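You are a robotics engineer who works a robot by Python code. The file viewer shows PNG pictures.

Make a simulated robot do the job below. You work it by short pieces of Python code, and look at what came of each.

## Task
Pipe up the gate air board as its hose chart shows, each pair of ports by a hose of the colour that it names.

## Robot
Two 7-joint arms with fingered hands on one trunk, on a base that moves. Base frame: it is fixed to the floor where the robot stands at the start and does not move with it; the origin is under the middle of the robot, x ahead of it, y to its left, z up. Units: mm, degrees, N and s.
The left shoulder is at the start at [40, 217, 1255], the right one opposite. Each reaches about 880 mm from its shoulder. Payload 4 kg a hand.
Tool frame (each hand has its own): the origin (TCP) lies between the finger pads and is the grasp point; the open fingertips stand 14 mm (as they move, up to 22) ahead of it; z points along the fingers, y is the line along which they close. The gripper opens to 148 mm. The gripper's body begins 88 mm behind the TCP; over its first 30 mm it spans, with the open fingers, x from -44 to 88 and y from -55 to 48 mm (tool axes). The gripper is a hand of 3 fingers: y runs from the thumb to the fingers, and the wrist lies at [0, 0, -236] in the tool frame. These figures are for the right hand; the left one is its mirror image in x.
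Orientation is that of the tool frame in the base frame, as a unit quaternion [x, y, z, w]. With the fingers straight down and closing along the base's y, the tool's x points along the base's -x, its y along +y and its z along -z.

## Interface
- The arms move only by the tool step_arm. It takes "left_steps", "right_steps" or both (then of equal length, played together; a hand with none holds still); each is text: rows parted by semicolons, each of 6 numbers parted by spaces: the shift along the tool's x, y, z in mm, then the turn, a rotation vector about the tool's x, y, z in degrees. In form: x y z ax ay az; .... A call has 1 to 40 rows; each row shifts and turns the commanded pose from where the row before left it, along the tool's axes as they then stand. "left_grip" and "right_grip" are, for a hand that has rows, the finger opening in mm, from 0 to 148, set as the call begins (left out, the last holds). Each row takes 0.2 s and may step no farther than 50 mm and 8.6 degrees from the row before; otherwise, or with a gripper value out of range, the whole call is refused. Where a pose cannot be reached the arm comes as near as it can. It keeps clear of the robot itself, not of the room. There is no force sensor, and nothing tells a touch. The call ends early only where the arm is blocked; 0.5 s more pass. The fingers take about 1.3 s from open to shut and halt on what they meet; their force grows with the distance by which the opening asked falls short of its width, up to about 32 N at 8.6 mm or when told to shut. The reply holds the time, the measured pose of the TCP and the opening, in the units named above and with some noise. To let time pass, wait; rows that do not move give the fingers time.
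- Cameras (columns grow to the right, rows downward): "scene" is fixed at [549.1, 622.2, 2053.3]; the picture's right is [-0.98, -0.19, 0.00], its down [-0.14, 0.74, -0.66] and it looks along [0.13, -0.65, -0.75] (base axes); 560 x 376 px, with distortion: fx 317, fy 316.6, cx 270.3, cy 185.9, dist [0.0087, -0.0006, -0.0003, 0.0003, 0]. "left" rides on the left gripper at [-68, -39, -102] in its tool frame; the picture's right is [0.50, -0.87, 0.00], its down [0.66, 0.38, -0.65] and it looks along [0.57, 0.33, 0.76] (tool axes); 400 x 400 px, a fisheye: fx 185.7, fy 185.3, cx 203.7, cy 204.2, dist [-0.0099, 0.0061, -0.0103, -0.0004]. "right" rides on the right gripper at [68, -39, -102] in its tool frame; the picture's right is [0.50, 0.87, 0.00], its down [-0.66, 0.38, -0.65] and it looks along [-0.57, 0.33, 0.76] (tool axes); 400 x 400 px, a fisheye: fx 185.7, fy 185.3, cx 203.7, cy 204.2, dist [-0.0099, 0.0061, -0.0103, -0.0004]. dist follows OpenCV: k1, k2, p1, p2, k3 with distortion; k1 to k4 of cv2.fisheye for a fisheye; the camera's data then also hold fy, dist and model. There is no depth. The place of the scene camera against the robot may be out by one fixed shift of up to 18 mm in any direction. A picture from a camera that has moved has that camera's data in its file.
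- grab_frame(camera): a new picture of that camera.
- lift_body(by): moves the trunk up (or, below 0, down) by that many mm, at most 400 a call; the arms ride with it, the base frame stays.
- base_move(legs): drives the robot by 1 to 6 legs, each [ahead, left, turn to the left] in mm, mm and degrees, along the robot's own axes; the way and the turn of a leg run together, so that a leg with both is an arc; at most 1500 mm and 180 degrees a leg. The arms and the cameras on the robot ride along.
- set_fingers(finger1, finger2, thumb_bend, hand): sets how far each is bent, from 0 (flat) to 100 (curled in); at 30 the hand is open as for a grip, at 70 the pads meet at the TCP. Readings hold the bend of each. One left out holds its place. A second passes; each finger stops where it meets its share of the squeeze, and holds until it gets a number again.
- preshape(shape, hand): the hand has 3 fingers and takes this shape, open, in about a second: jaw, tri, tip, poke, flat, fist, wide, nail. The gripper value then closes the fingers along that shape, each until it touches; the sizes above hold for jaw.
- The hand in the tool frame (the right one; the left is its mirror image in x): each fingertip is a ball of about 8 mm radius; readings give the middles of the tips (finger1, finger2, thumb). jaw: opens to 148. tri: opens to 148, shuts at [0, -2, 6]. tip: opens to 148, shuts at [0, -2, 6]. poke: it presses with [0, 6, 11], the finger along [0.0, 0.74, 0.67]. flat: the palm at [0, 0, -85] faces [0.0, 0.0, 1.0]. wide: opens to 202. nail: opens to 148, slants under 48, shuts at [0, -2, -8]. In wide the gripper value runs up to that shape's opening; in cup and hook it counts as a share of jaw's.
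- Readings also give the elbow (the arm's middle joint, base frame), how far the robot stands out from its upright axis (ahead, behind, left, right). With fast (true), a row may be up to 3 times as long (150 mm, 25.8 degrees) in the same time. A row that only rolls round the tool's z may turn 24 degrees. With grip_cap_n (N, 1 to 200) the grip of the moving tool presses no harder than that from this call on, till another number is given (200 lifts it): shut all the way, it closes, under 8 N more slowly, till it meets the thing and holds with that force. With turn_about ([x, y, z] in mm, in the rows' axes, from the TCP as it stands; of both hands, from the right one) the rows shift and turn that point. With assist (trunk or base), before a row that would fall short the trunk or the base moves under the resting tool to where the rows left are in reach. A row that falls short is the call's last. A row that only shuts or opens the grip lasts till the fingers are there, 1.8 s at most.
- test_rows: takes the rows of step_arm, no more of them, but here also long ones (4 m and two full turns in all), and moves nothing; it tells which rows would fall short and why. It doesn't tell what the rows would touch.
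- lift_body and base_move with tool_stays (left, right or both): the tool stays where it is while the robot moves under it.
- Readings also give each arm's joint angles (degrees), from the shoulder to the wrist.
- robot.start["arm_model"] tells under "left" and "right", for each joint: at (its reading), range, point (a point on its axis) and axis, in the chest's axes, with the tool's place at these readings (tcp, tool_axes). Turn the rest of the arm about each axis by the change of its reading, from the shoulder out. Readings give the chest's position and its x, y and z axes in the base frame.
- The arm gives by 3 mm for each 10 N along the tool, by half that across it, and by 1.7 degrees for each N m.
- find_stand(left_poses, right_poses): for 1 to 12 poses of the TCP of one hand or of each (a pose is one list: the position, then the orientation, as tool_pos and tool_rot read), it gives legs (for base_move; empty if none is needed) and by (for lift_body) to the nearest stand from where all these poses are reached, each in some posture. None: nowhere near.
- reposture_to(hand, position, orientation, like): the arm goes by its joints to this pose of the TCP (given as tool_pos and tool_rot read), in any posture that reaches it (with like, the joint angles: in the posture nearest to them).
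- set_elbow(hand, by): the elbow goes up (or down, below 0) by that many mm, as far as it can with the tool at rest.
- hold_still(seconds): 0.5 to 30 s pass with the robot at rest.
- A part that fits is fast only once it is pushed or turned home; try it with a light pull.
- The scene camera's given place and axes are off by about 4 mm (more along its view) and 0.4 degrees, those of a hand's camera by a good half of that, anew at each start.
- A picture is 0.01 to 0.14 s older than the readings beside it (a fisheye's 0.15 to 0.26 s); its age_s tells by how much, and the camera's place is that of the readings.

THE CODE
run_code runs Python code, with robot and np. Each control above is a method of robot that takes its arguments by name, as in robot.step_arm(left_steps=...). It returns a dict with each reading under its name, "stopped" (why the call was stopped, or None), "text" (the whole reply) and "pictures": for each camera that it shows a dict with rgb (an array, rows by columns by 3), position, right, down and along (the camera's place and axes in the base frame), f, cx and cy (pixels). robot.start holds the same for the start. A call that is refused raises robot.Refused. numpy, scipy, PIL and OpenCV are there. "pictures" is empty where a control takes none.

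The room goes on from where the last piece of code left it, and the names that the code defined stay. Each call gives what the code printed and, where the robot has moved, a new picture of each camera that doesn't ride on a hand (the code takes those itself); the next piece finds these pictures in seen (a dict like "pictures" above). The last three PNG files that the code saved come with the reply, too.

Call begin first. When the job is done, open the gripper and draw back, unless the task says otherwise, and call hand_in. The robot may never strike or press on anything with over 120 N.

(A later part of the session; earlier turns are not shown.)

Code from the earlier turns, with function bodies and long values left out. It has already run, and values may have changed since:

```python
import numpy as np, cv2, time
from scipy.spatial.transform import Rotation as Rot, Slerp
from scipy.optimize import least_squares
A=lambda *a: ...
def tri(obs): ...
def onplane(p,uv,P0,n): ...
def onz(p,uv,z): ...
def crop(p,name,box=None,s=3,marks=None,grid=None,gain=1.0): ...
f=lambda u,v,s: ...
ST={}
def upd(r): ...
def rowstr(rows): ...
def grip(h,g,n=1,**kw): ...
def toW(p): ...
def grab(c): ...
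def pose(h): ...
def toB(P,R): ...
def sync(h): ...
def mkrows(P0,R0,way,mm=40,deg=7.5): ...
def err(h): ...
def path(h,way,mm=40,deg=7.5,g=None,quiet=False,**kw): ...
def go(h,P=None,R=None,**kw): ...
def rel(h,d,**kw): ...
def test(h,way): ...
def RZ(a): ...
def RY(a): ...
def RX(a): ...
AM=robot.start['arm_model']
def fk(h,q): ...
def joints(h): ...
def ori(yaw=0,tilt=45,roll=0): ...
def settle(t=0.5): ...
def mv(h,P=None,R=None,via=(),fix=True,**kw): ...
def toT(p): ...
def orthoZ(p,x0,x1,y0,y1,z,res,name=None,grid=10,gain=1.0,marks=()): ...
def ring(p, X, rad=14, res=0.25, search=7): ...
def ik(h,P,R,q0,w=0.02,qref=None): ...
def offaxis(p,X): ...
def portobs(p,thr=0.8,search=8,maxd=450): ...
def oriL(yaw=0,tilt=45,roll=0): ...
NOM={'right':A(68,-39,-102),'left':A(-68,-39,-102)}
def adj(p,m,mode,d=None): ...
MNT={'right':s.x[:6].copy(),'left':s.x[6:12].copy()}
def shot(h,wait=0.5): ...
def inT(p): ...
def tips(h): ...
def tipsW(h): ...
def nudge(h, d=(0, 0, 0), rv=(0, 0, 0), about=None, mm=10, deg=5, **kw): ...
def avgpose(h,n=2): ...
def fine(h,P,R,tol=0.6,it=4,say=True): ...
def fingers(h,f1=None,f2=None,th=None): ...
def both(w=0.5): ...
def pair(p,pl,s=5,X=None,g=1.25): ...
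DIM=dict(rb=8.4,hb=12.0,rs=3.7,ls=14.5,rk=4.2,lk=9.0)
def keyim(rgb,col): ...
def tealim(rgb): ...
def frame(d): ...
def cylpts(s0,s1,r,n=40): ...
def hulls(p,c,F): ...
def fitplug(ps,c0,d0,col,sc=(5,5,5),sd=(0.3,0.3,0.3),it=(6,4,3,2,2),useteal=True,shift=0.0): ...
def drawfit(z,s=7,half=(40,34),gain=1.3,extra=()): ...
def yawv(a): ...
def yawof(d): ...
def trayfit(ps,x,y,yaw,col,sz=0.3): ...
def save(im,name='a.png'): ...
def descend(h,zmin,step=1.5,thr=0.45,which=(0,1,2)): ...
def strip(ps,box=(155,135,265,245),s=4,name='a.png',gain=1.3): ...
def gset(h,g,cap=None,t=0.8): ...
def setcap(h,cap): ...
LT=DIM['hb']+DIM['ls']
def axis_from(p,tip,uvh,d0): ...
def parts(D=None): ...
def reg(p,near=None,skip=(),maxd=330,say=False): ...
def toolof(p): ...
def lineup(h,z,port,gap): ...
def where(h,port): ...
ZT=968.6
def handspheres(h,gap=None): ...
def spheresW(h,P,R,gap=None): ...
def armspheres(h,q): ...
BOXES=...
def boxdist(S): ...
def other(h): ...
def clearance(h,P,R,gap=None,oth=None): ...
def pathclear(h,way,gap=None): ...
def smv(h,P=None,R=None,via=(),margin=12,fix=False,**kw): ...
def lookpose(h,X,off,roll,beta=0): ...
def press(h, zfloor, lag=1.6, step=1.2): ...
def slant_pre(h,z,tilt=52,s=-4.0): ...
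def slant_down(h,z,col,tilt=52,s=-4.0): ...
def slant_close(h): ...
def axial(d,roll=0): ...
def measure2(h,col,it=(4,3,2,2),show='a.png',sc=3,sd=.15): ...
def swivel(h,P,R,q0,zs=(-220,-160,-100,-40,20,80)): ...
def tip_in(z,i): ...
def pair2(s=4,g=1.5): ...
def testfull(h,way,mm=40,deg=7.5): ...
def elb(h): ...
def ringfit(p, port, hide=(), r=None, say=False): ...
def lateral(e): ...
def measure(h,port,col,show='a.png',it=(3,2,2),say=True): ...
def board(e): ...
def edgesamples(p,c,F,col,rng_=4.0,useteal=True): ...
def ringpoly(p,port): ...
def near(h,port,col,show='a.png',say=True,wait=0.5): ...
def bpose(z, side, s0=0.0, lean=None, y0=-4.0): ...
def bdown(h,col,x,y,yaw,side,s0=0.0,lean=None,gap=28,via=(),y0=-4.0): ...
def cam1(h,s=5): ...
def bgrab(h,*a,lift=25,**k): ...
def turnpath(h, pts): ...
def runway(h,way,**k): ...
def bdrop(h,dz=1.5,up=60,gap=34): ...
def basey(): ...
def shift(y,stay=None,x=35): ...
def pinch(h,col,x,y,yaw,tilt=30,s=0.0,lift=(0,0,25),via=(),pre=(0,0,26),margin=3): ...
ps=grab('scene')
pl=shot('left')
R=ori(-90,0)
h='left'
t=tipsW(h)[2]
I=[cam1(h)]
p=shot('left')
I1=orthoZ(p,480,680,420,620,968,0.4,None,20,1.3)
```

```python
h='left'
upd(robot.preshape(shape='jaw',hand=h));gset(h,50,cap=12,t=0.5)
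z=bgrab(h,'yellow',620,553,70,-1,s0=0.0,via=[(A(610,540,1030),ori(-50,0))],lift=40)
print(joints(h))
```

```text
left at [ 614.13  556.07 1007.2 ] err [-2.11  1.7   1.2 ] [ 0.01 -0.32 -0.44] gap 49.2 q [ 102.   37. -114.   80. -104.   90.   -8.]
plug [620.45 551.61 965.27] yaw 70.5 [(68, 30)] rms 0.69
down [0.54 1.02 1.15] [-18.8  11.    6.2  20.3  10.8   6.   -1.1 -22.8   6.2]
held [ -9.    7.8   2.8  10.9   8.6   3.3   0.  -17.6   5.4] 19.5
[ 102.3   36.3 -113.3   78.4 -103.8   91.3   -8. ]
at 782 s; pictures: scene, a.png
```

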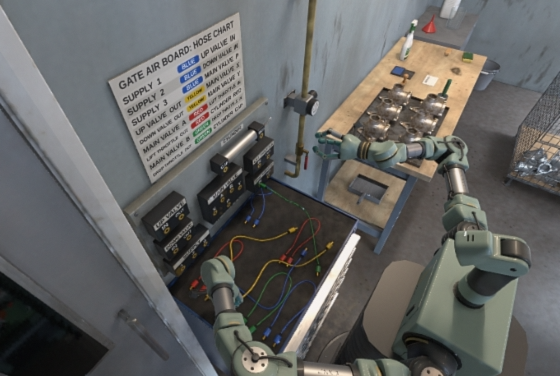

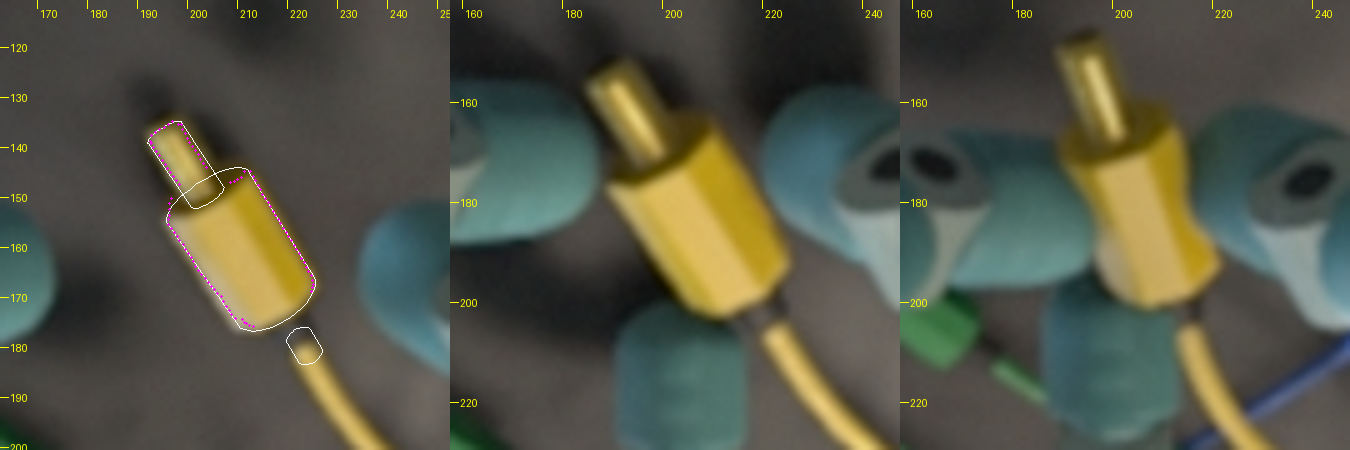

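```python
h='left'
way=turnpath(h,[(650,480,1020,-45),(650,360,1025,-100),(610,250,1020,-140),(565,170,1005,-160)])
sync(h);print(test(h,way)[:300]);print(pathclear(h,way))
runway(h,way,mm=25,deg=7.5)
p=shot(h);orthoZ(p,400,800,0,560,964,0.6,'a.png',50,1.3);print(elb(h))
```

```text
every row is in reach
left fingertips at the last pose, as now bent (base frame): [[591.0, -78.0, 1001.0], [600.0, -60.0, 1000.0], [572.0, -60.0, 999.0]]
{'tray': np.float64(31.364666539304835), 'rimF': np.float64(114.27042550232825), 'rimR': np.float64(161.26118779421202), 'rimL': np.float64(46.94288288670831), 'wall': np.float64(68.46712403302797), 'blocksR': np.float64(123.22935616383285), 'main': np.float64(37.09392134466076), 'blocksL': np.float64(23.46712403302797), 'cyl': np.float64(101.23349508113512), 'other': np.float64(97.48465355556701)}
left at [565.34 171.07 999.8 ] err [ 0.34  1.07 -5.2 ] [ 0.11 -0.26 -0.03] gap 19.6
left at [565.34 171.07 999.8 ] err [ 0.34  1.07 -5.2 ] [ 0.11 -0.26 -0.03] gap 19.6 q [  99.  -10. -112.   61.  -97.   89. -138.]
[ 428.24  412.31 1303.7 ]
at 788 s; pictures: scene, a.png
```

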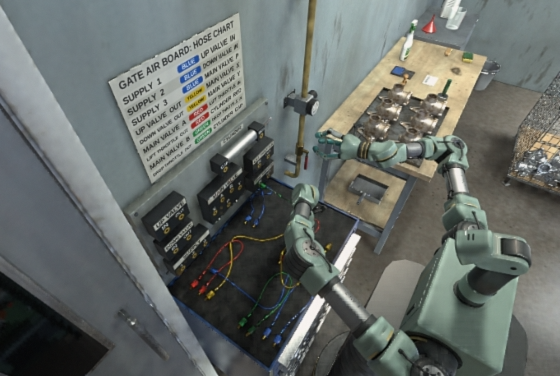

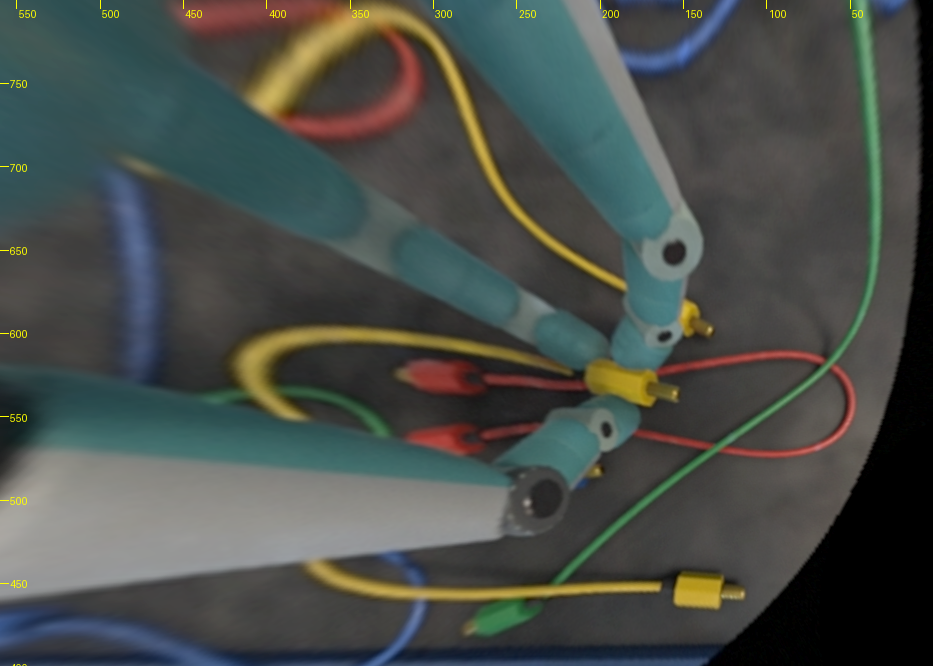

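```python
h='left'
nudge(h,(0,-45,-10),mm=10)
bdrop(h,dz=4,up=70)
gset(h,148,t=0.3)
smv(h,A(540,380,1120),ori(-20,5),via=[(A(550,200,1110),ori(-100,0))])
def survey(h='left',name='a.png',box=(390,840,-40,620),res=0.6):
    p=shot(h);orthoZ(p,*box,964,res,name,50,1.3);return p
p=survey();crop(p,'b.png',None,s=2,gain=1.3)
```

```text
Traceback (most recent call last):
  File "code115", line 4, in <module>
    gset(h,148,t=0.3)
    ~~~~^^^^^^^^^^^^^
  File "code12", line 2, in settle
    def settle(t=0.5): return upd(robot.hold_still(seconds=t))
                                  ~~~~~~~~~~~~~~~~^^^^^^^^^^^
Refused: 0.3 is not a number from 0.5 to 30
at 796 s; pictures: scene
```

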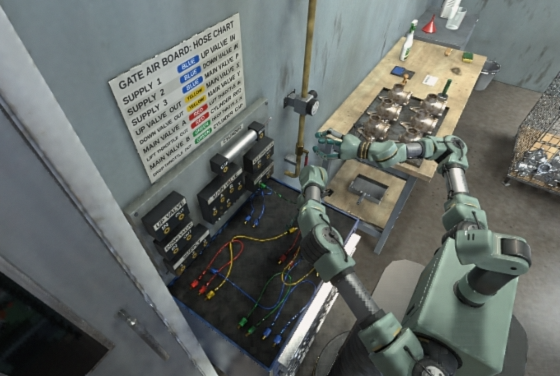

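```python
h='left'
smv(h,A(540,380,1120),ori(-20,5),via=[(A(550,200,1110),ori(-100,0))])
def survey(h='left',name='a.png',box=(390,840,-40,620),res=0.6):
    p=shot(h);orthoZ(p,*box,964,res,name,50,1.3);return p
p=survey();crop(p,'b.png',None,s=2,gain=1.3)
```

```text
left at [ 542.63  381.55 1120.6 ] err [2.63 1.55 0.6 ] [0.05 0.11 0.12] gap 147.3 q [ 114.   25. -107.   99. -101.   93.   22.]
at 802 s; pictures: scene, a.png, b.png
```

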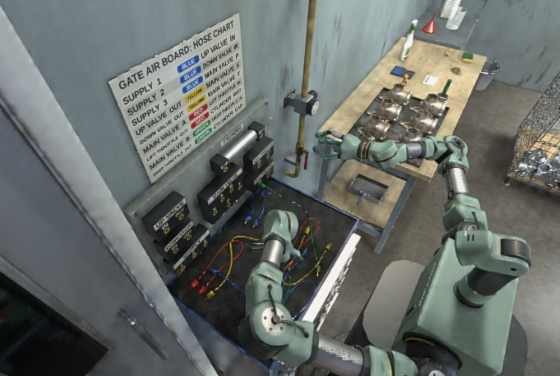

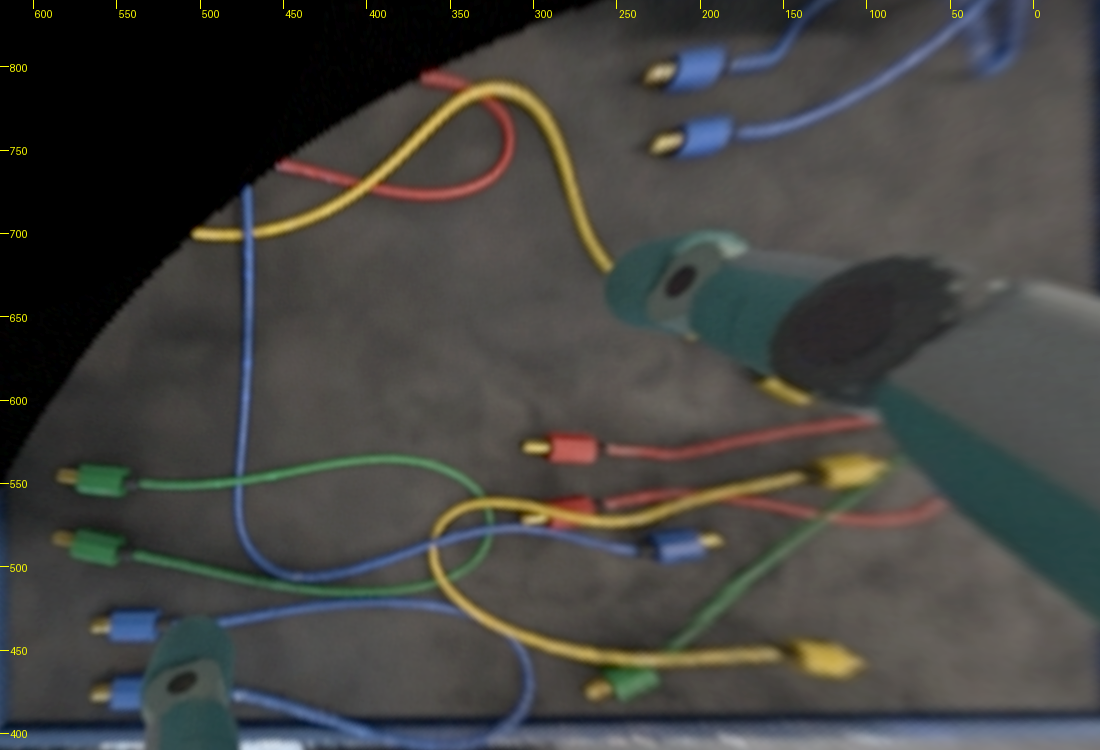

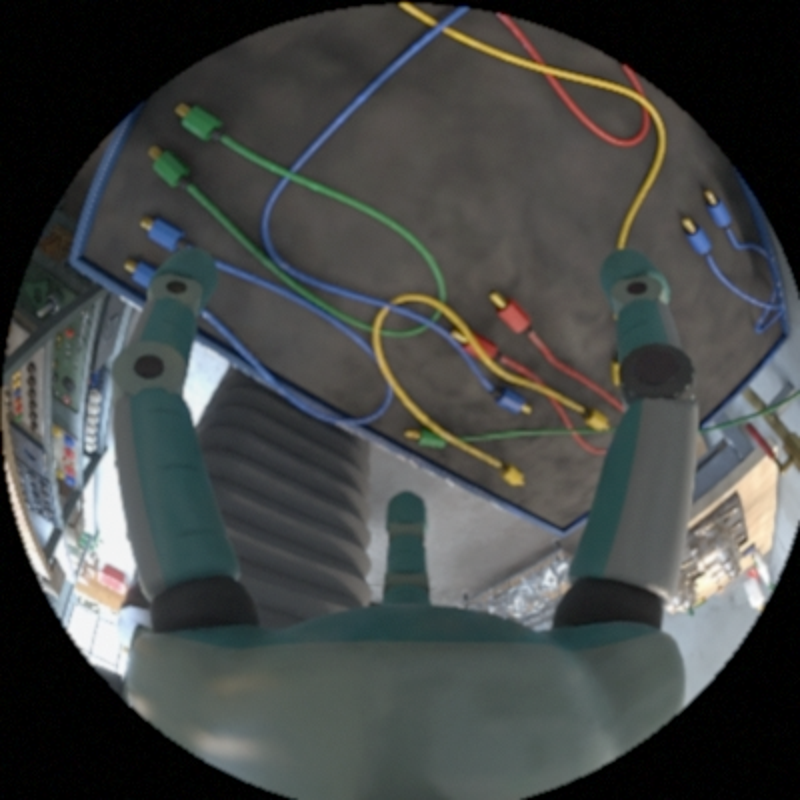

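```python
h='left'
z=bgrab(h,'green',552,557,85,-1,s0=0.0,via=[(A(550,540,1060),ori(-5,0))],lift=35)
way=turnpath(h,[(610,500,1012,-40),(660,410,1012,-100),(665,310,995,-150)])
runway(h,way,mm=25,deg=7.5)
p=shot(h);orthoZ(p,400,800,100,600,964,0.6,'b.png',50,1.3);print(elb(h))
```

```text
left at [ 548.32  558.21 1005.7 ] err [ 0.3   0.86 -0.3 ] [-0.12  0.23 -0.36] gap 49.3 q [ 105.   45. -116.   98. -107.   88.   18.]
plug [551.98 554.38 968.57] yaw 84.3 [(69, 29)] rms 0.66
down [-0.    0.52  0.6 ] [-18.2  11.1   6.3  19.2  11.1   6.    0.7 -22.5   4. ]
held [-12.3   8.3   4.2  10.9   7.5   3.8   1.  -18.    5.6] 20.0
left at [664.11 309.31 996.3 ] err [-0.89 -0.69  1.3 ] [ 0.06 -0.45 -0.11] gap 21.0 q [  97.    0. -115.   48.  -94.   90. -139.]
[ 439.51  482.71 1290.4 ]
at 831 s; pictures: scene, a.png, b.png
```

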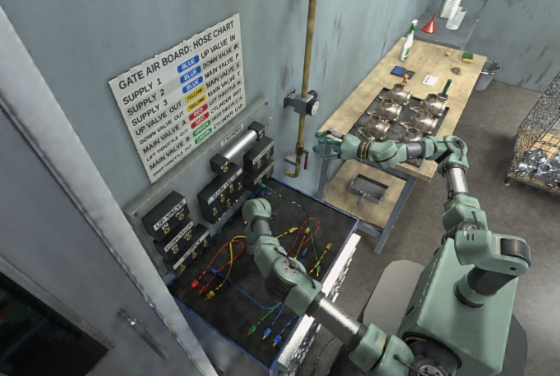

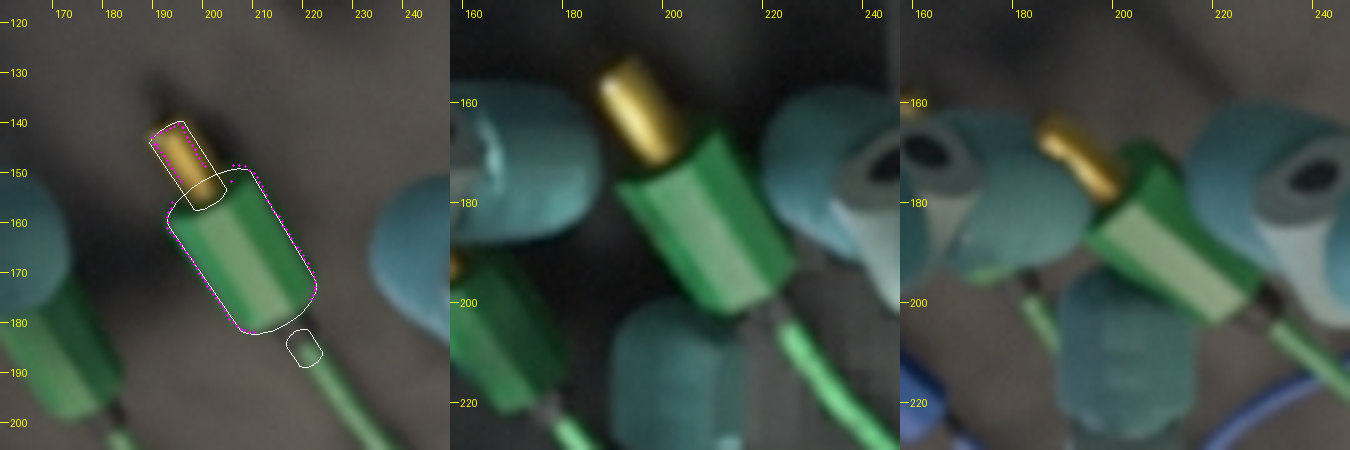

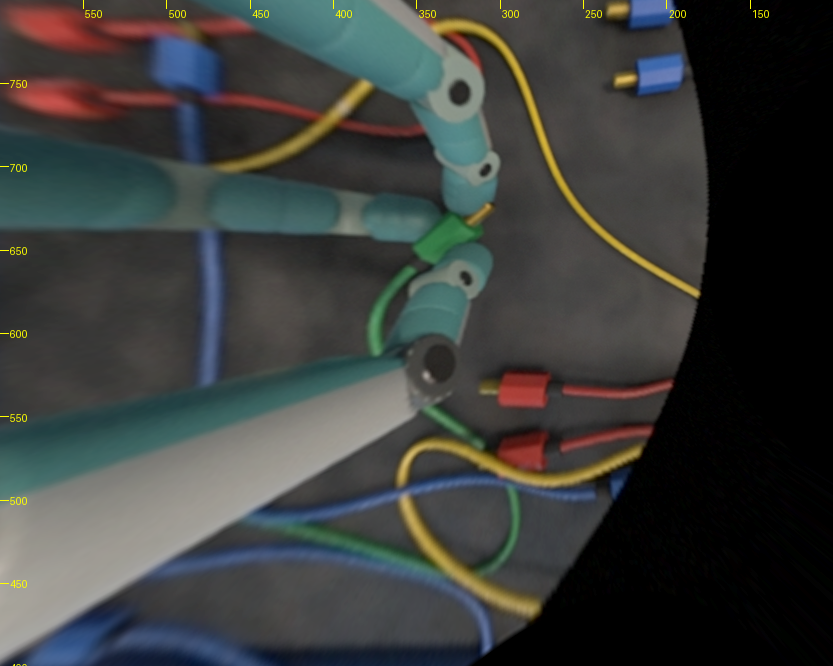

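```python
h='left'
bdrop(h,dz=2,up=70)
gset(h,148,t=0.5)
smv(h,A(530,360,1100),ori(-20,5),via=[(A(600,330,1090),ori(-100,0))])
p=survey();orthoZ(p,420,620,150,420,966,0.25,'b.png',20,1.3)
```

```text
left at [ 529.84  359.93 1100.5 ] err [-0.16 -0.07  0.5 ] [-0.2   0.19  0.26] gap 147.8 q [ 112.   24. -106.  102. -103.   91.   28.]
at 842 s; pictures: scene, a.png, b.png
```

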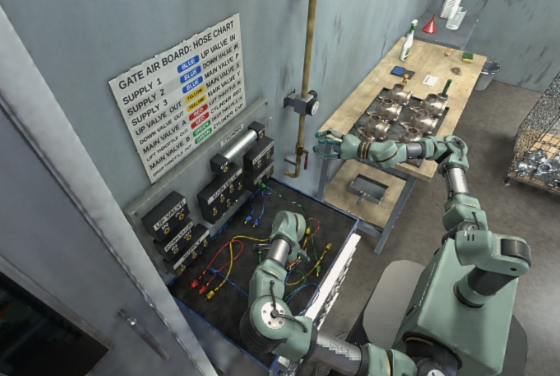

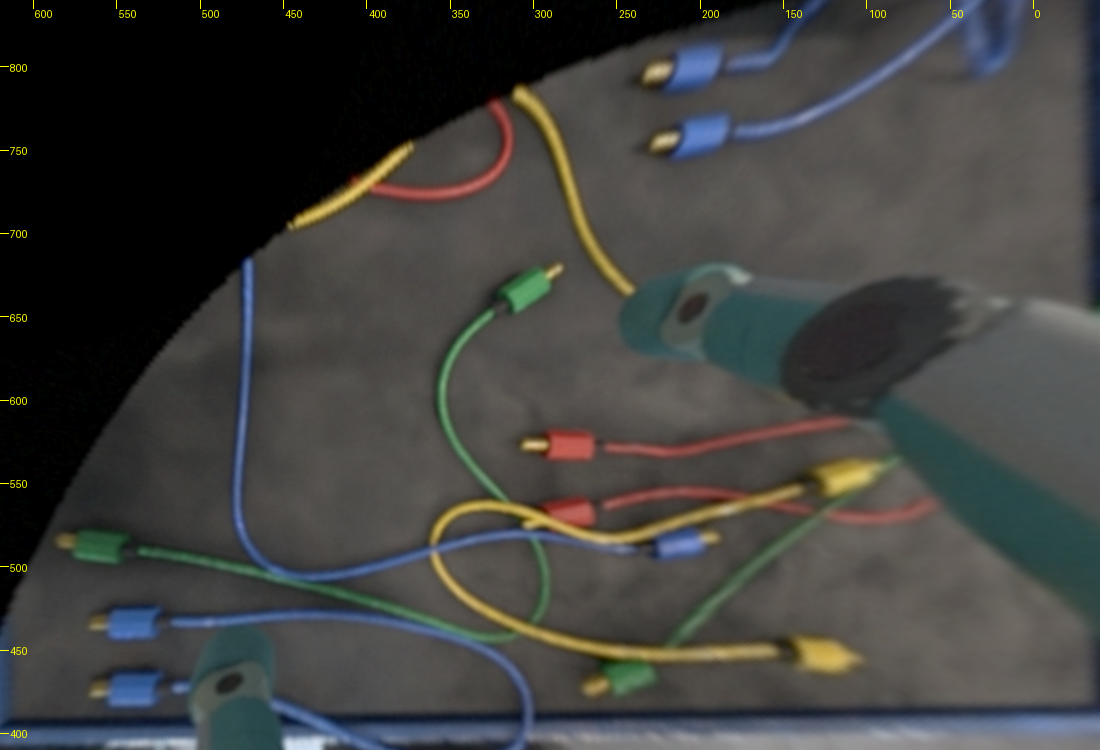

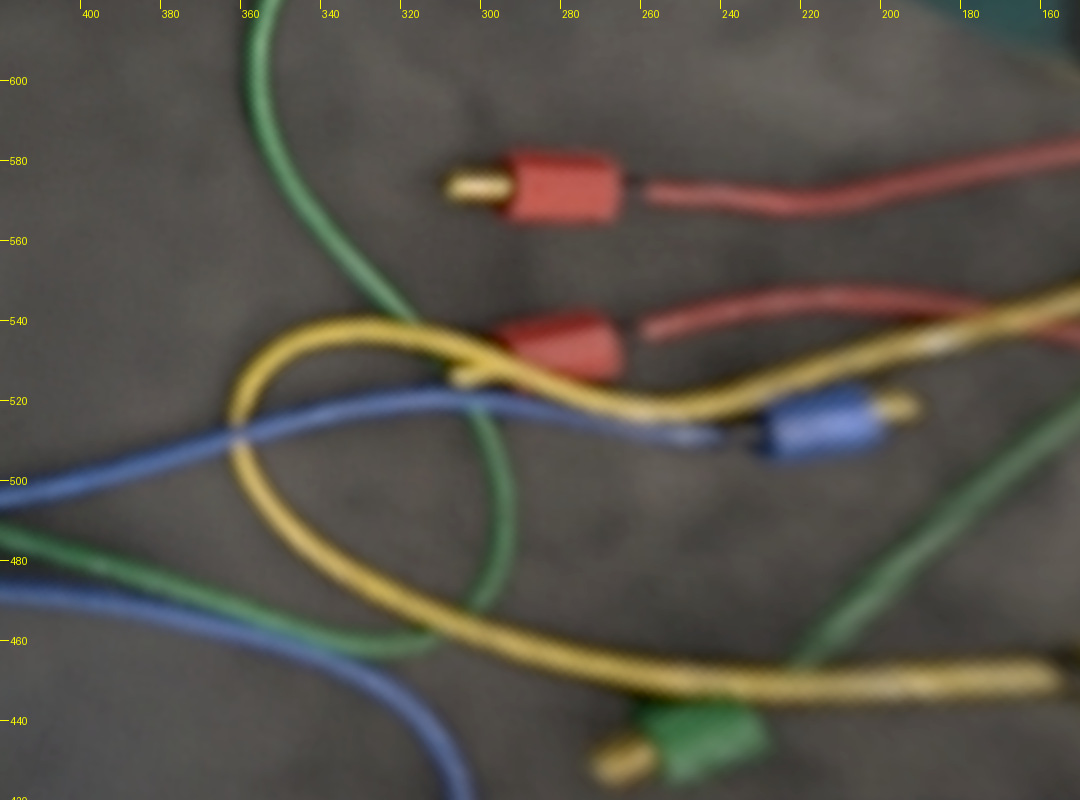

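```python
h='left'
print(ST['text'])
smv(h,A(520,520,1230),ori(45,60,0),via=[(A(520,420,1180),ori(10,30))])
pa=shot(h);crop(pa,'a.png',None,s=3,grid=20,gain=1.3)
smv(h,A(380,560,1300),ori(60,70,0))
pb=shot(h);crop(pb,'b.png',None,s=3,grid=20,gain=1.3);print(elb(h))
```

```text
time: 842.2
left_tool_pos: [629.3, 120.8, 1100.7]
left_tool_rot: [-0.398, 0.916, -0.039, 0.016]
left_finger_gap: 147.8
left_shape: jaw
left_bend: [29.0, 30.0, 30.0]
left_fingertips: [[-72.6, 41.3, 6.2], [70.8, 40.9, 6.0], [-0.2, -81.9, 6.0]]
left_joint angles: [112.1, 23.4, -106.0, 101.7, -102.7, 91.4, 27.8]
left_elbow: [613.5, 416.1, 1376.6]
right_tool_pos: [564.1, -274.6, 1304.6]
right_tool_rot: [-0.45, 0.622, -0.519, 0.376]
right_finger_gap: 34.6
right_shape: jaw
right_bend: [61.0, 61.0, 61.0]
right_fingertips: [[20.6, 11.6, 4.4], [-22.1, 11.3, 7.1], [-0.1, -24.6, 6.1]]
right_joint angles: [100.8, 70.9, -83.4, 127.2, 51.3, -66.3, -92.6]
right_elbow: [99.2, -328.9, 1287.4]
trunk travel left (down, up): [-423.0, 82.0]
robot x, y, heading: [146.1, 248.1, -23.5]
stands out: [612.0, 276.0, 400.0, 622.0]
chest position: [152.3, 247.5, 1256.3]
chest axes: [[0.9184, -0.3956, -0.0042], [0.3956, 0.9184, 0.0012], [0.0033, -0.0028, 1.0]]
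left at [ 519.08  520.68 1227.5 ] err [-0.92  0.68 -2.5 ] [-0.17 -0.15 -0.28] gap 147.8 q [ 138.   20. -126.  130. -144.  123.   99.]
left at [ 378.21  559.31 1302.9 ] err [-1.79 -0.69  2.9 ] [ 0.26 -0.14 -0.2 ] gap 147.8 q [ 154.   16. -121.  144. -130.  142.  104.]
[ 247.85  581.13 1569.1 ]
at 848 s; pictures: scene, a.png, b.png
```

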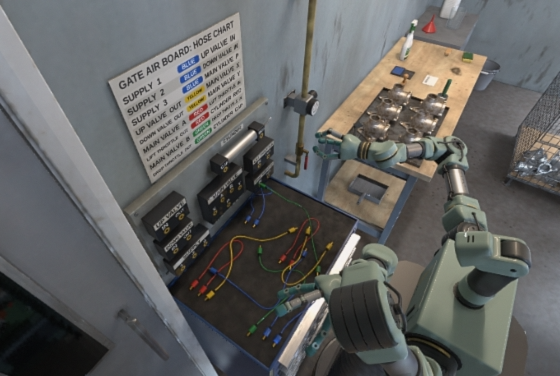

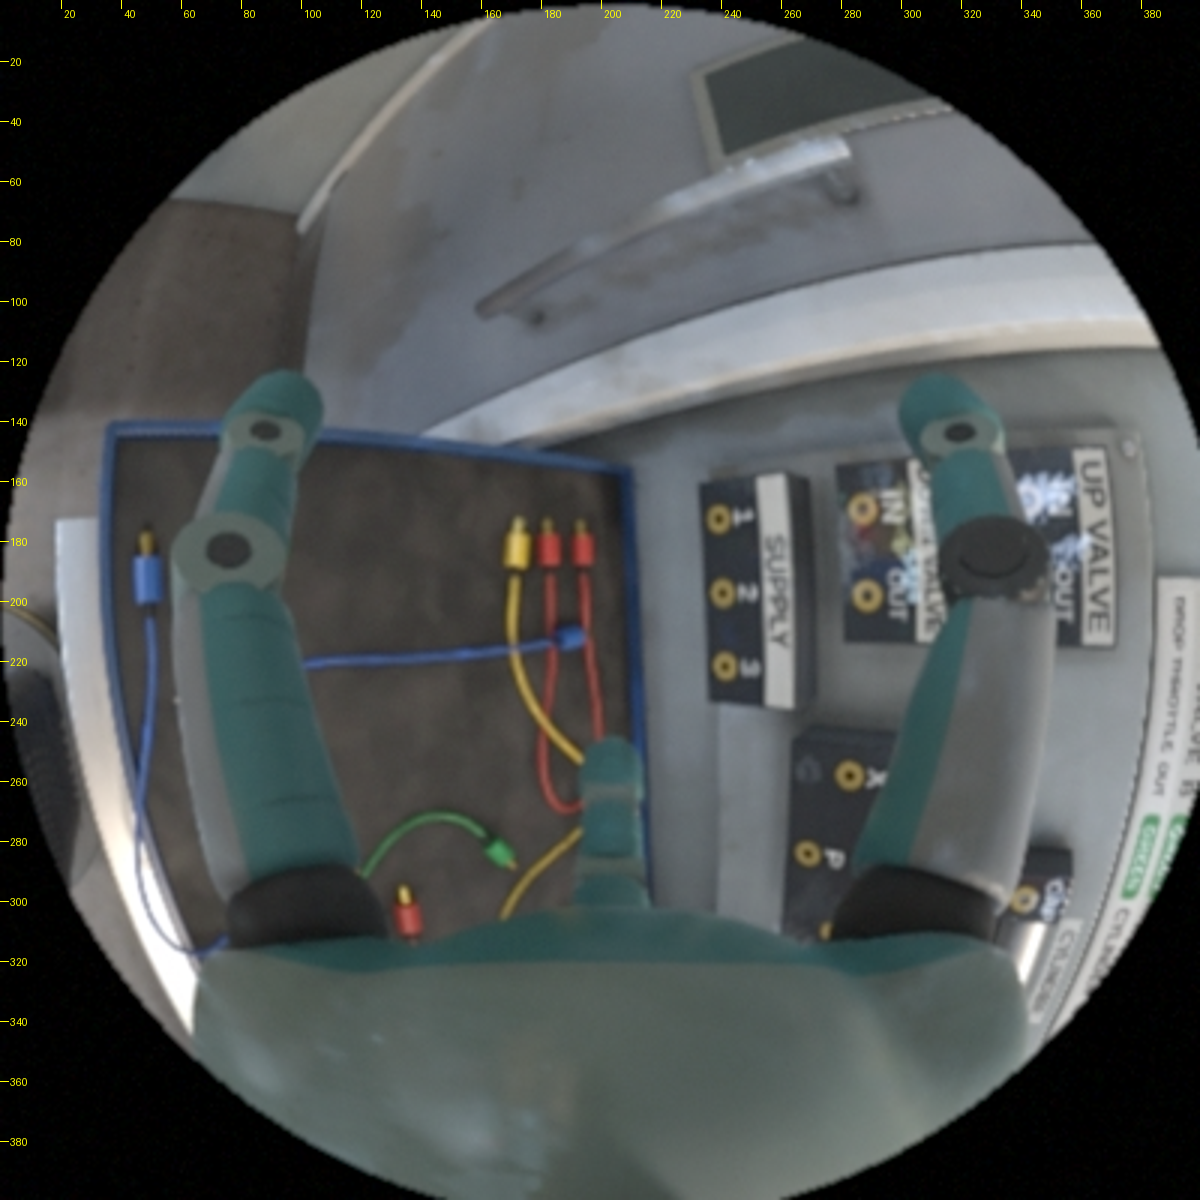

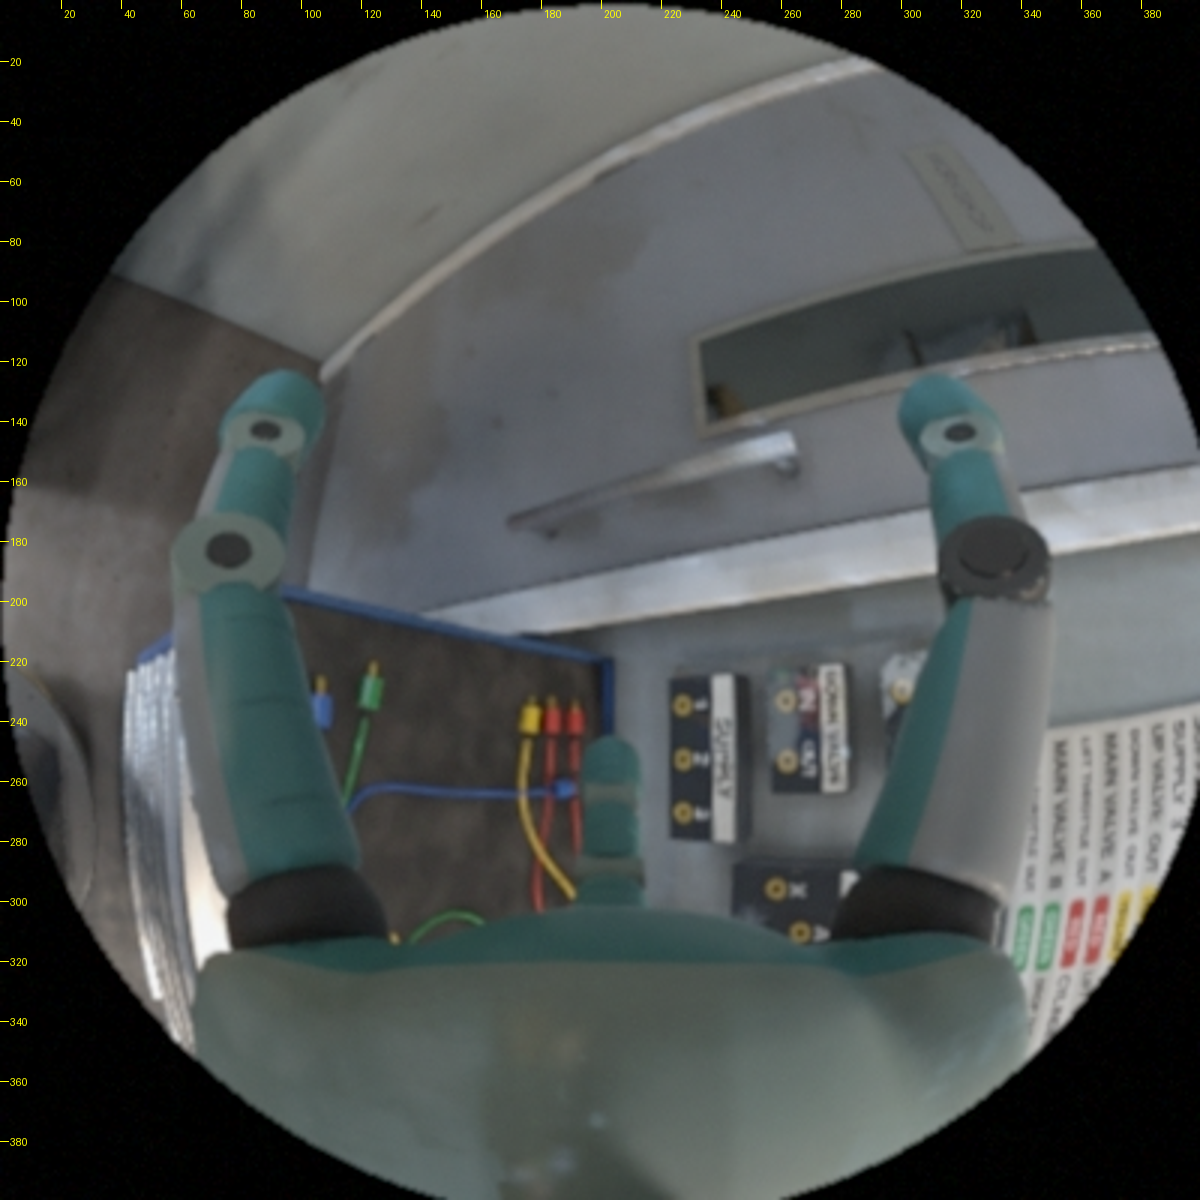

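```python
print('handle top',tri([(pa,(281,48)),(pb,(263,146))]))
print('handle bot',tri([(pa,(159,102)),(pb,(169,173))]))
print('door corner',tri([(pa,(99,76)),(pb,(107,126))]))
print('window corner',tri([(pa,(237,57)),(pb,(233,145))]))
for x in (800,820,840): print(x,onplane(pa,(300,118),(x,0,0),A(1,0,0)),onplane(pb,(290,190),(x,0,0),A(1,0,0)),onplane(pa,(300,88),(x,0,0),A(1,0,0)),onplane(pb,(290,171),(x,0,0),A(1,0,0)))
h='left'
smv(h,A(450,600,1150),ori(20,20,0))
pc=shot(h);crop(pc,'a.png',None,s=3,grid=20,gain=1.3);print(elb(h))
```

```text
handle top (array([ 701.5 ,  777.57, 1266.08]), [0.8, 0.6])
handle bot (array([703.34, 783.45, 917.51]), [0.1, 0.1])
door corner (array([ 720.75, 1471.97,   48.56]), [0.1, 0.1])
window corner (array([ 754.73,  845.05, 1149.52]), [0.6, 0.5])
800 [ 800.    666.27 1251.82] [ 800.    676.09 1304.21] [ 800.    736.97 1266.5 ] [ 800.    733.42 1312.43]
820 [ 820.    674.13 1248.62] [ 820.    682.08 1301.51] [ 820.    748.61 1264.08] [ 820.    741.62 1310.05]
840 [ 840.    682.   1245.42] [ 840.    688.07 1298.81] [ 840.    760.25 1261.67] [ 840.    749.82 1307.67]
Traceback (most recent call last):
  File "code120", line 7, in <module>
    smv(h,A(450,600,1150),ori(20,20,0))
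    ~~~^^^^^^^^^^^^^^^^^^^^^^^^^^^^^^^^
Exception: left hand would fall short: row 1, 2 (row 1: joint 4 at its end (1 is at the shoulder); short by 49.0 mm and 18.0 degrees; another posture of the arm reaches the last pose; with assist the robot looks for a place from which the rows are in reach)
at 848 s; pictures: scene
```

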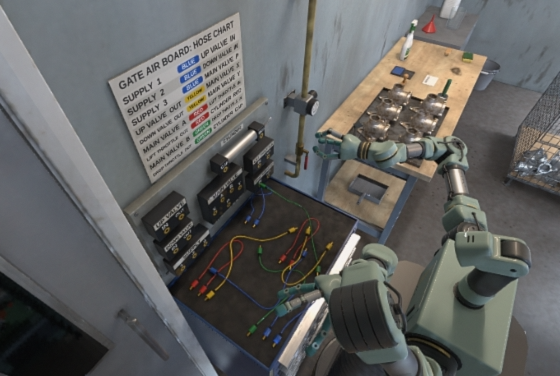

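```python
BOXES['door']=((730,635,0),(900,1600,2200));BOXES['handle']=((686,760,900),(760,805,1285))
h='left'
smv(h,A(520,420,1180),ori(10,30),via=[(A(520,520,1230),ori(45,60,0))])
smv(h,A(520,600,1150),ori(30,0))
pc=shot(h);crop(pc,'a.png',None,s=3,grid=20,gain=1.3);print(elb(h))
```

```text
left at [ 522.84  419.41 1179.3 ] err [ 2.84 -0.59 -0.7 ] [-0.3   0.14  0.12] gap 147.8 q [ 126.   31. -108.  123. -122.   96.   72.]
left at [ 515.48  602.1  1150.8 ] err [-4.52  2.1   0.8 ] [0.14 0.07 0.27] gap 147.8
left at [ 515.48  602.1  1150.8 ] err [-4.52  2.1   0.8 ] [0.14 0.07 0.27] gap 147.8 q [ 125.   51. -116.  100. -104.  107.   39.]
[ 289.84  772.33 1386.3 ]
at 854 s; pictures: scene, a.png
```

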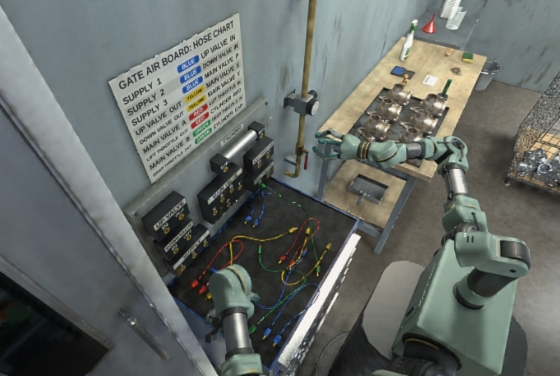

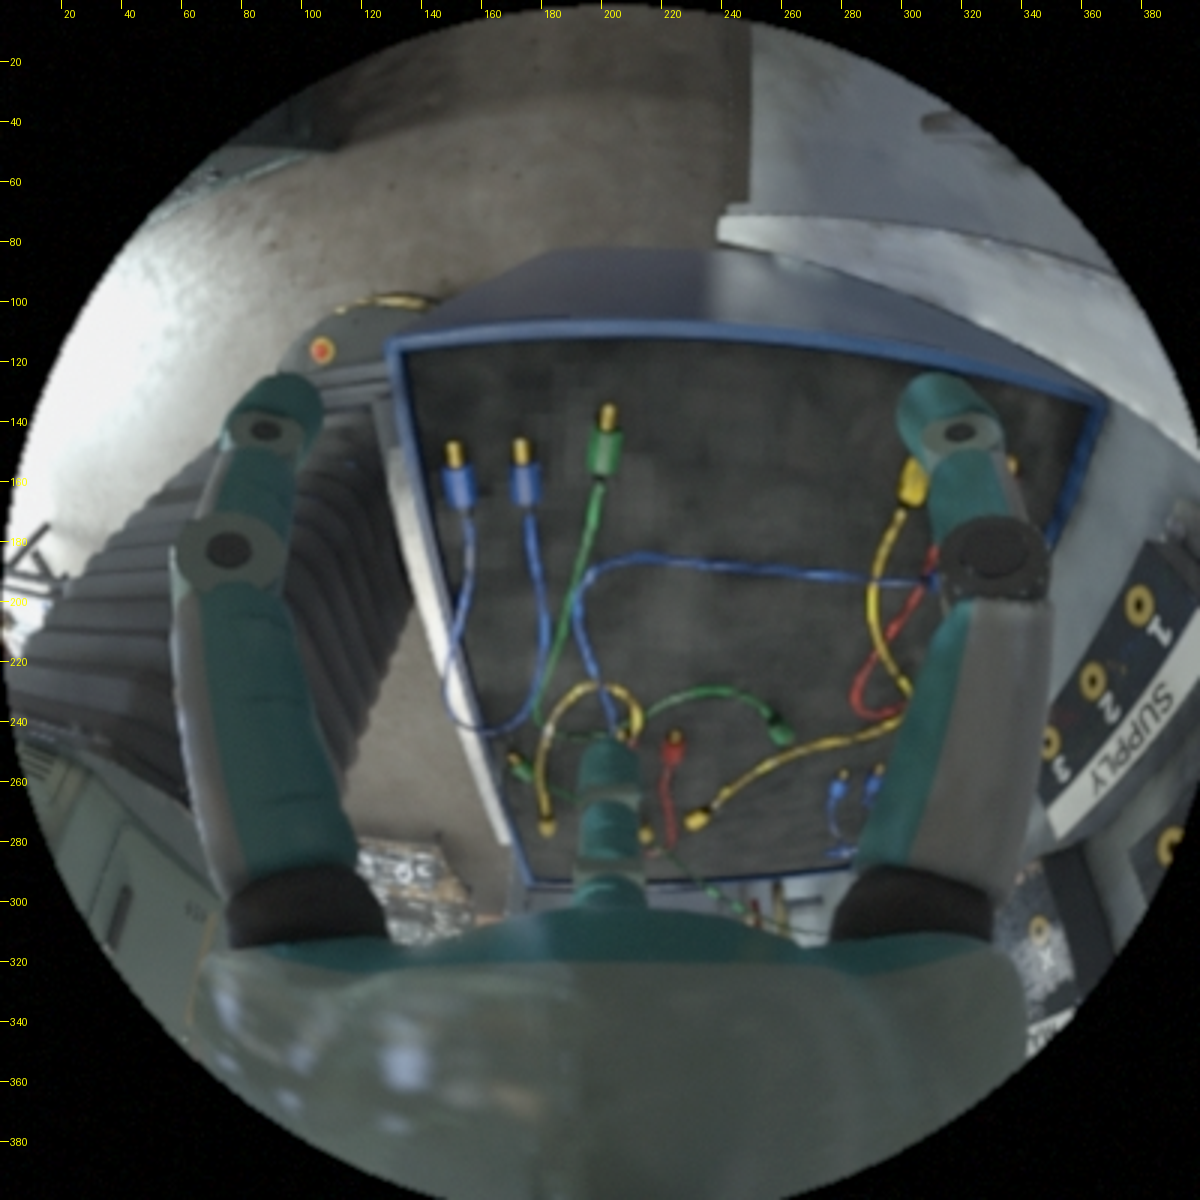

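```python
print('leg foot',onz(pc,(110,49),0),onz(pc,(52,72),0),'base edge',onz(pc,(130,97),150),'frame foot',onz(pc,(239,72),0),onz(pc,(239,80),0))
for h in('left','right'): print(h,AM[h]['range'])
print(MNT,NOM,DIM,LT)
```

```text
leg foot [-102.09  942.74    0.  ] [-664.05  948.74    0.  ] base edge [ 76.97 568.66 150.  ] frame foot [734.49 699.12   0.  ] [737.02 643.63   0.  ]
left [[-66.0, 170.0], [-23.0, 147.0], [-147.0, 147.0], [2.0, 144.0], [-164.0, 164.0], [-164.0, 164.0], [-172.0, 172.0]]
right [[-66.0, 170.0], [-23.0, 147.0], [-147.0, 147.0], [2.0, 144.0], [-164.0, 164.0], [-164.0, 164.0], [-172.0, 172.0]]
{'right': array([-3.72,  0.02,  0.8 , -0.22, -0.17, -0.25]), 'left': array([ 2.44,  0.34,  0.18, -0.14, -0.01, -0.12])} {'right': array([  68.,  -39., -102.]), 'left': array([ -68.,  -39., -102.])} {'rb': 8.1, 'hb': 11.9, 'rs': 3.25, 'ls': 13.5, 'rk': 4.2, 'lk': 9.0} 25.4
at 854 s; pictures: none, as the robot has not moved
```

```python
by=basey();print(by,fk('right',joints('right'))[2][1])
def flip(q):
    q=A(q).copy();q[4]=(q[4]+360)%360-180;q[5]=-q[5];q[6]=(q[6]+360)%360-180;return q
def iksw(h,P,R,q0,dz,free=True):
    lo,hi=A(AM[h]['range']).T;sh=fk(h,q0)[2][1]
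    if free: lo=lo.copy();hi=hi.copy();lo[[4,6]]=-400;hi[[4,6]]=400
    def fn(q):
        p,r,pts,_=fk(h,q);return np.r_[p-P,4*(r*R.inv()).as_rotvec(degrees=True),0.3*(pts[3][2]-sh[2]-dz),0.002*(q-q0)]
    s=least_squares(fn,np.clip(q0,lo+3.1,hi-3.1),bounds=(lo+3,hi-3),max_nfev=80)
    return s.x,float(np.linalg.norm(s.fun[:6])),fk(h,s.x)[2][3]
K=[('insR',A(765,by-164,1105),ori(1,88)),('ins0',A(765,by-40,1105),ori(1,88)),('y25',A(660,by-50,1110),ori(25,88)),('y48',A(620,by-50,1110),ori(48,88)),('y70',A(580,by-50,1100),ori(70,88)),('st86',A(550,by-50,1075),ori(90,86)),('st52',A(550,by-50,1075),ori(90,52)),('pick90',A(550,by-50,970),ori(90,52)),('pick45',A(600,by-50,970),ori(45,52)),('pick0',A(700,by-50,970),ori(0,52)),('B0',A(550,by-50,970),ori(0,0))]
for dz in(-180,-90,0,80):
    q=joints('right');print('dz',dz)
    for n,P,R in K:
        q,e,E=iksw('right',P,R,q,dz);print('  %-7s'%n,q.round().astype(int),round(e,1),(E-A(0,by,0)).round())
```

```text
285.65574513566906 [  77.54   71.91 1253.63]
dz -180
  insR    [ 54  31 -61  97  -2 -65 -87] 0.0 [ 351. -379. 1074.]
  ins0    [ 58  15 -67  90  -2 -77 -82] 0.0 [ 389. -282. 1074.]
  y25     [ 53  35 -67 116   2 -57 -93] 0.0 [ 335. -402. 1074.]
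  y48     [  47   43  -57  114   30  -20 -138] 0.0 [ 297. -446. 1074.]
  y70     [  46   44  -52  104  134  -31 -235] 0.0 [ 290. -452. 1074.]
  st86    [  49   40  -52   89  157  -64 -241] 0.0 [ 312. -430. 1074.]
  st52    [  53   28  -33   97  125 -104 -185] 0.0 [ 355. -372. 1074.]
  pick90  [  51   35  -53   92  120  -78 -209] 0.0 [ 332. -406. 1074.]
  pick45  [  51   38  -63  112   60  -61 -140] 0.0 [ 324. -417. 1074.]
  pick0   [ 58  17 -68  94  41 -96 -84] 0.0 [ 386. -295. 1074.]
  B0      [  60   11  -52   90  128 -161  -48] 2.0 [ 402. -260. 1090.]
dz -90
  insR    [ 74  35 -91  97   3 -73 -61] 0.0 [ 381. -399. 1164.]
  ins0    [ 76  18 -95  90  10 -86 -56] 0.0 [ 423. -297. 1164.]
  y25     [ 73  38 -95 116  -4 -64 -65] 0.0 [ 371. -415. 1164.]
  y48     [ 70  48 -89 114 -28 -23 -67] 0.0 [ 328. -466. 1164.]
  y70     [  69   50  -87  104    4   20 -122] 0.0 [ 317. -476. 1164.]
  st86    [  71   46  -90   89  -19   53 -119] 0.0 [ 339. -454. 1164.]
  st52    [ 70  41 -65  97 -91  74 -63] 0.0 [ 359. -431. 1164.]
  pick90  [ 72  41 -87  92 -75  53 -74] 0.0 [ 358. -432. 1164.]
  pick45  [  72   41  -93  112 -154   45   35] 0.0 [ 357. -433. 1164.]
  pick0   [  76   20  -95   94 -183   88   62] 0.0 [ 420. -308. 1164.]
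  B0      [  74   17  -74   90 -149  125   25] 0.0 [ 423. -295. 1164.]
dz 0
  insR    [  93   30 -122   97   10  -80  -35] 0.0 [ 406. -376. 1254.]
  ins0    [  93   13 -121   90   23  -90  -32] 0.0 [ 440. -268. 1254.]
  y25     [  93   33 -122  116   -4  -75  -39] 0.0 [ 399. -389. 1254.]
  y48     [  93   44 -122  114  -44  -40  -29] 0.0 [ 360. -447. 1254.]
  y70     [  94   46 -124  104 -109  -36   28] 0.0 [ 351. -458. 1254.]
  st86    [  94   40 -129   89 -131  -60   61] 0.0 [ 374. -429. 1254.]
  st52    [  91   43  -97   97 -216  -52  138] 0.0 [ 364. -442. 1254.]
  pick90  [  93   37 -122   92 -194  -35  103] 0.0 [ 385. -413. 1254.]
  pick45  [  93   36 -122  112 -171   33   73] 0.0 [ 387. -410. 1254.]
  pick0   [  92   15 -121   94 -170   75   88] 0.0 [ 438. -280. 1254.]
  B0      [  91   18 -100   90 -118   96   42] 0.0 [ 434. -300. 1254.]
dz 80
  insR    [ 105   20 -144   97   18  -84  -14] 1.4 [ 421. -324. 1320.]
  ins0    [ 105    2 -144   90   34  -89  -11] 1.3 [ 437. -207. 1323.]
  y25     [ 107   21 -144  116    1  -86  -13] 0.2 [ 417. -328. 1332.]
  y48     [ 107   34 -144  114  -42  -58   -9] 1.3 [ 384. -402. 1321.]
  y70     [ 105   38 -144  104  -89  -52   25] 2.3 [ 373. -423. 1309.]
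  st86    [ 102   34 -144   90 -114  -67   54] 3.9 [ 389. -403. 1293.]
  st52    [ 109   38 -126   97 -188  -40  110] 0.0 [ 371. -418. 1334.]
  pick90  [ 105   28 -144   93 -154  -34   70] 1.9 [ 403. -371. 1313.]
  pick45  [ 106   26 -144  112 -200   32  116] 0.9 [ 408. -356. 1325.]
  pick0   [ 106    3 -144   94 -161   60  115] 0.5 [ 436. -213. 1328.]
  B0      [ 105   12 -124   90  -92   71   48] 0.0 [ 431. -268. 1334.]
at 854 s; pictures: none, as the robot has not moved
```

```python
src='''
def wrap(a): return (a+180)%360-180
def solve(h,P,R,fam,dz,q0=None):
    # joint solution with given wrist family (+1/-1) and elbow height over the shoulder; None if outside the limits
    lo,hi=A(AM[h]['range']).T;best=None
    for seed in([] if q0 is None else [q0])+[A(80,38,-100,100,-90,70,0),A(80,38,-100,100,0,-70,-60),A(80,38,-100,100,20,60,-100)]:
        q,e,E=iksw(h,A(P),R,A(seed),dz)
        if e>2: continue
        if q[5]*fam<0: q=flip(q)
        q[4]=wrap(q[4]);q[6]=wrap(q[6]);m=min((q-lo).min(),(hi-q).min())
        return q,m,E
    return None,-99,None
def armclear(h,q):
    return boxdist(armspheres(h,q))
def jway(h,q1,P,R,q0=None,P0=None,R0=None):
    if q0 is None: q0=joints(h);P0,R0=pose(h)
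    f0=fk(h,q0);f1=fk(h,q1);e0=P0-f0[0];e1=A(P)-f1[0];r0=(R0*f0[1].inv()).as_rotvec();r1=(R*f1[1].inv()).as_rotvec()
    n=max(2,int(np.ceil(np.abs(q1-q0).max()/12)));way=[];best={}
    for t in np.linspace(0,1,n+1)[1:]:
        q=q0+(q1-q0)*t;p,r,_,_=fk(h,q);way.append((p+e0*(1-t)+e1*t,Rot.from_rotvec(r0*(1-t)+r1*t)*r))
        for k,v in armclear(h,q).items(): best[k]=min(best.get(k,1e9),v)
    return way,best
def elbow_to(h,z,tol=25):
    d=z-elb(h)[2]
    if abs(d)>tol: upd(robot.set_elbow(hand=h,by=float(np.clip(d,-300,300))));sync(h)
def jplan(h,P,R,fam,dz=None):
    q0=joints(h);sh=fk(h,q0)[2][1]
    if dz is None: dz=elb(h)[2]-sh[2]
    q1,m,E=solve(h,P,R,fam,dz,q0)
    if m<3: raise Exception('no solution %s %s'%(q1,m))
    way,ac=jway(h,q1,P,R);c=pathclear(h,way);W=A([w[0] for w in way])
    print('q',q0.round(),'->',q1.round(),'box',W.min(0).round(),W.max(0).round(),'hand clr',{k:round(v) for k,v in c.items() if v<40},'arm clr',{k:round(v) for k,v in ac.items() if v<40})
    return way,c,ac
def jmove(h,P,R,fam,dz=None,margin=15,**k):
    way,c,ac=jplan(h,P,R,fam,dz)
    if min(c.values())<margin or min(ac.values())<10: raise Exception('too close')
    t=testfull(h,way)['text'].split('\\n')[0]
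    if 'every row' not in t: raise Exception(t)
    ok=mv(h,*way[-1],via=way[:-1],fix=False,**k);print('elbow',elb(h));return ok
'''
open('lib12.py','w').write(src);exec(src)
gset('left',30,t=0.5)
shift(520)
z=dict(c=A(757,472,ZT),d=yawv(0));P,R=slant_pre('right',z,52,-4)
for dz in(-120,-60,0,60):
    print(dz,solve('right',P+A(0,0,26),R,-1,dz),solve('right',A(550,440,1075),ori(90,52),1,dz))
print(clearance('right',P,R,20))
print(pose('right')[0],pose('left')[0],elb('right'),elb('left'))
```

```text
base [ 34.57 535.33   0.  ] -23.6
-120 (array([  69.27,   16.16,  -74.87,   81.99,   -2.96,  -85.7 , -137.56]), np.float64(34.435650546135435), array([ 412.1 ,  240.22, 1133.12])) (array([ 62.1 ,  40.94, -51.17,  95.55, -98.68,  86.51, -70.44]), np.float64(48.45327138049214), array([ 339.63,   92.5 , 1133.12]))
-60 (array([  80.76,   17.21,  -94.21,   81.99,    8.29,  -77.77, -120.94]), np.float64(40.20657863723292), array([ 426.45,  234.49, 1193.12])) (array([ 75.7 ,  46.1 , -73.87,  95.55, -80.52,  70.08, -70.56]), np.float64(48.4539488517418), array([ 341.07,   70.96, 1193.12]))
0 (array([  91.96,   14.55, -113.37,   81.98,   18.57,  -67.95, -104.11]), np.float64(33.6255444554359), array([ 434.42,  248.77, 1253.12])) (array([ 90.92,  46.89, -97.48,  95.54, -61.29,  56.94, -76.23]), np.float64(48.45507930477595), array([ 344.83,   67.74, 1253.12]))
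60 (array([ 102.79,    7.42, -134.04,   81.98,   28.23,  -55.07,  -84.19]), np.float64(12.960955329682292), array([ 434.43,  287.95, 1313.11])) (array([ 105.4 ,   43.34, -120.7 ,   95.55,  -37.43,   47.27,  -89.43]), np.float64(26.3036187224063), array([ 350.8 ,   82.09, 1313.11]))
{'tray': np.float64(-1.6170478348432198), 'rimF': np.float64(167.2266257446752), 'rimR': np.float64(419.73192155171495), 'rimL': np.float64(74.24397350848459), 'wall': np.float64(49.81768021403889), 'blocksR': np.float64(229.43893664623275), 'main': np.float64(97.05767471601143), 'blocksL': np.float64(39.28640871029413), 'cyl': np.float64(248.54868808650986), 'door': np.float64(108.61339468939016), 'handle': np.float64(231.7504328199592), 'other': np.float64(264.5770024505671)}
[ 622.98  210.92 1302.6 ] [ 516.67  844.32 1150.  ] [ 217.64  -22.23 1284.3 ] [ 287.53 1014.35 1386.6 ]
at 860 s; pictures: scene
```

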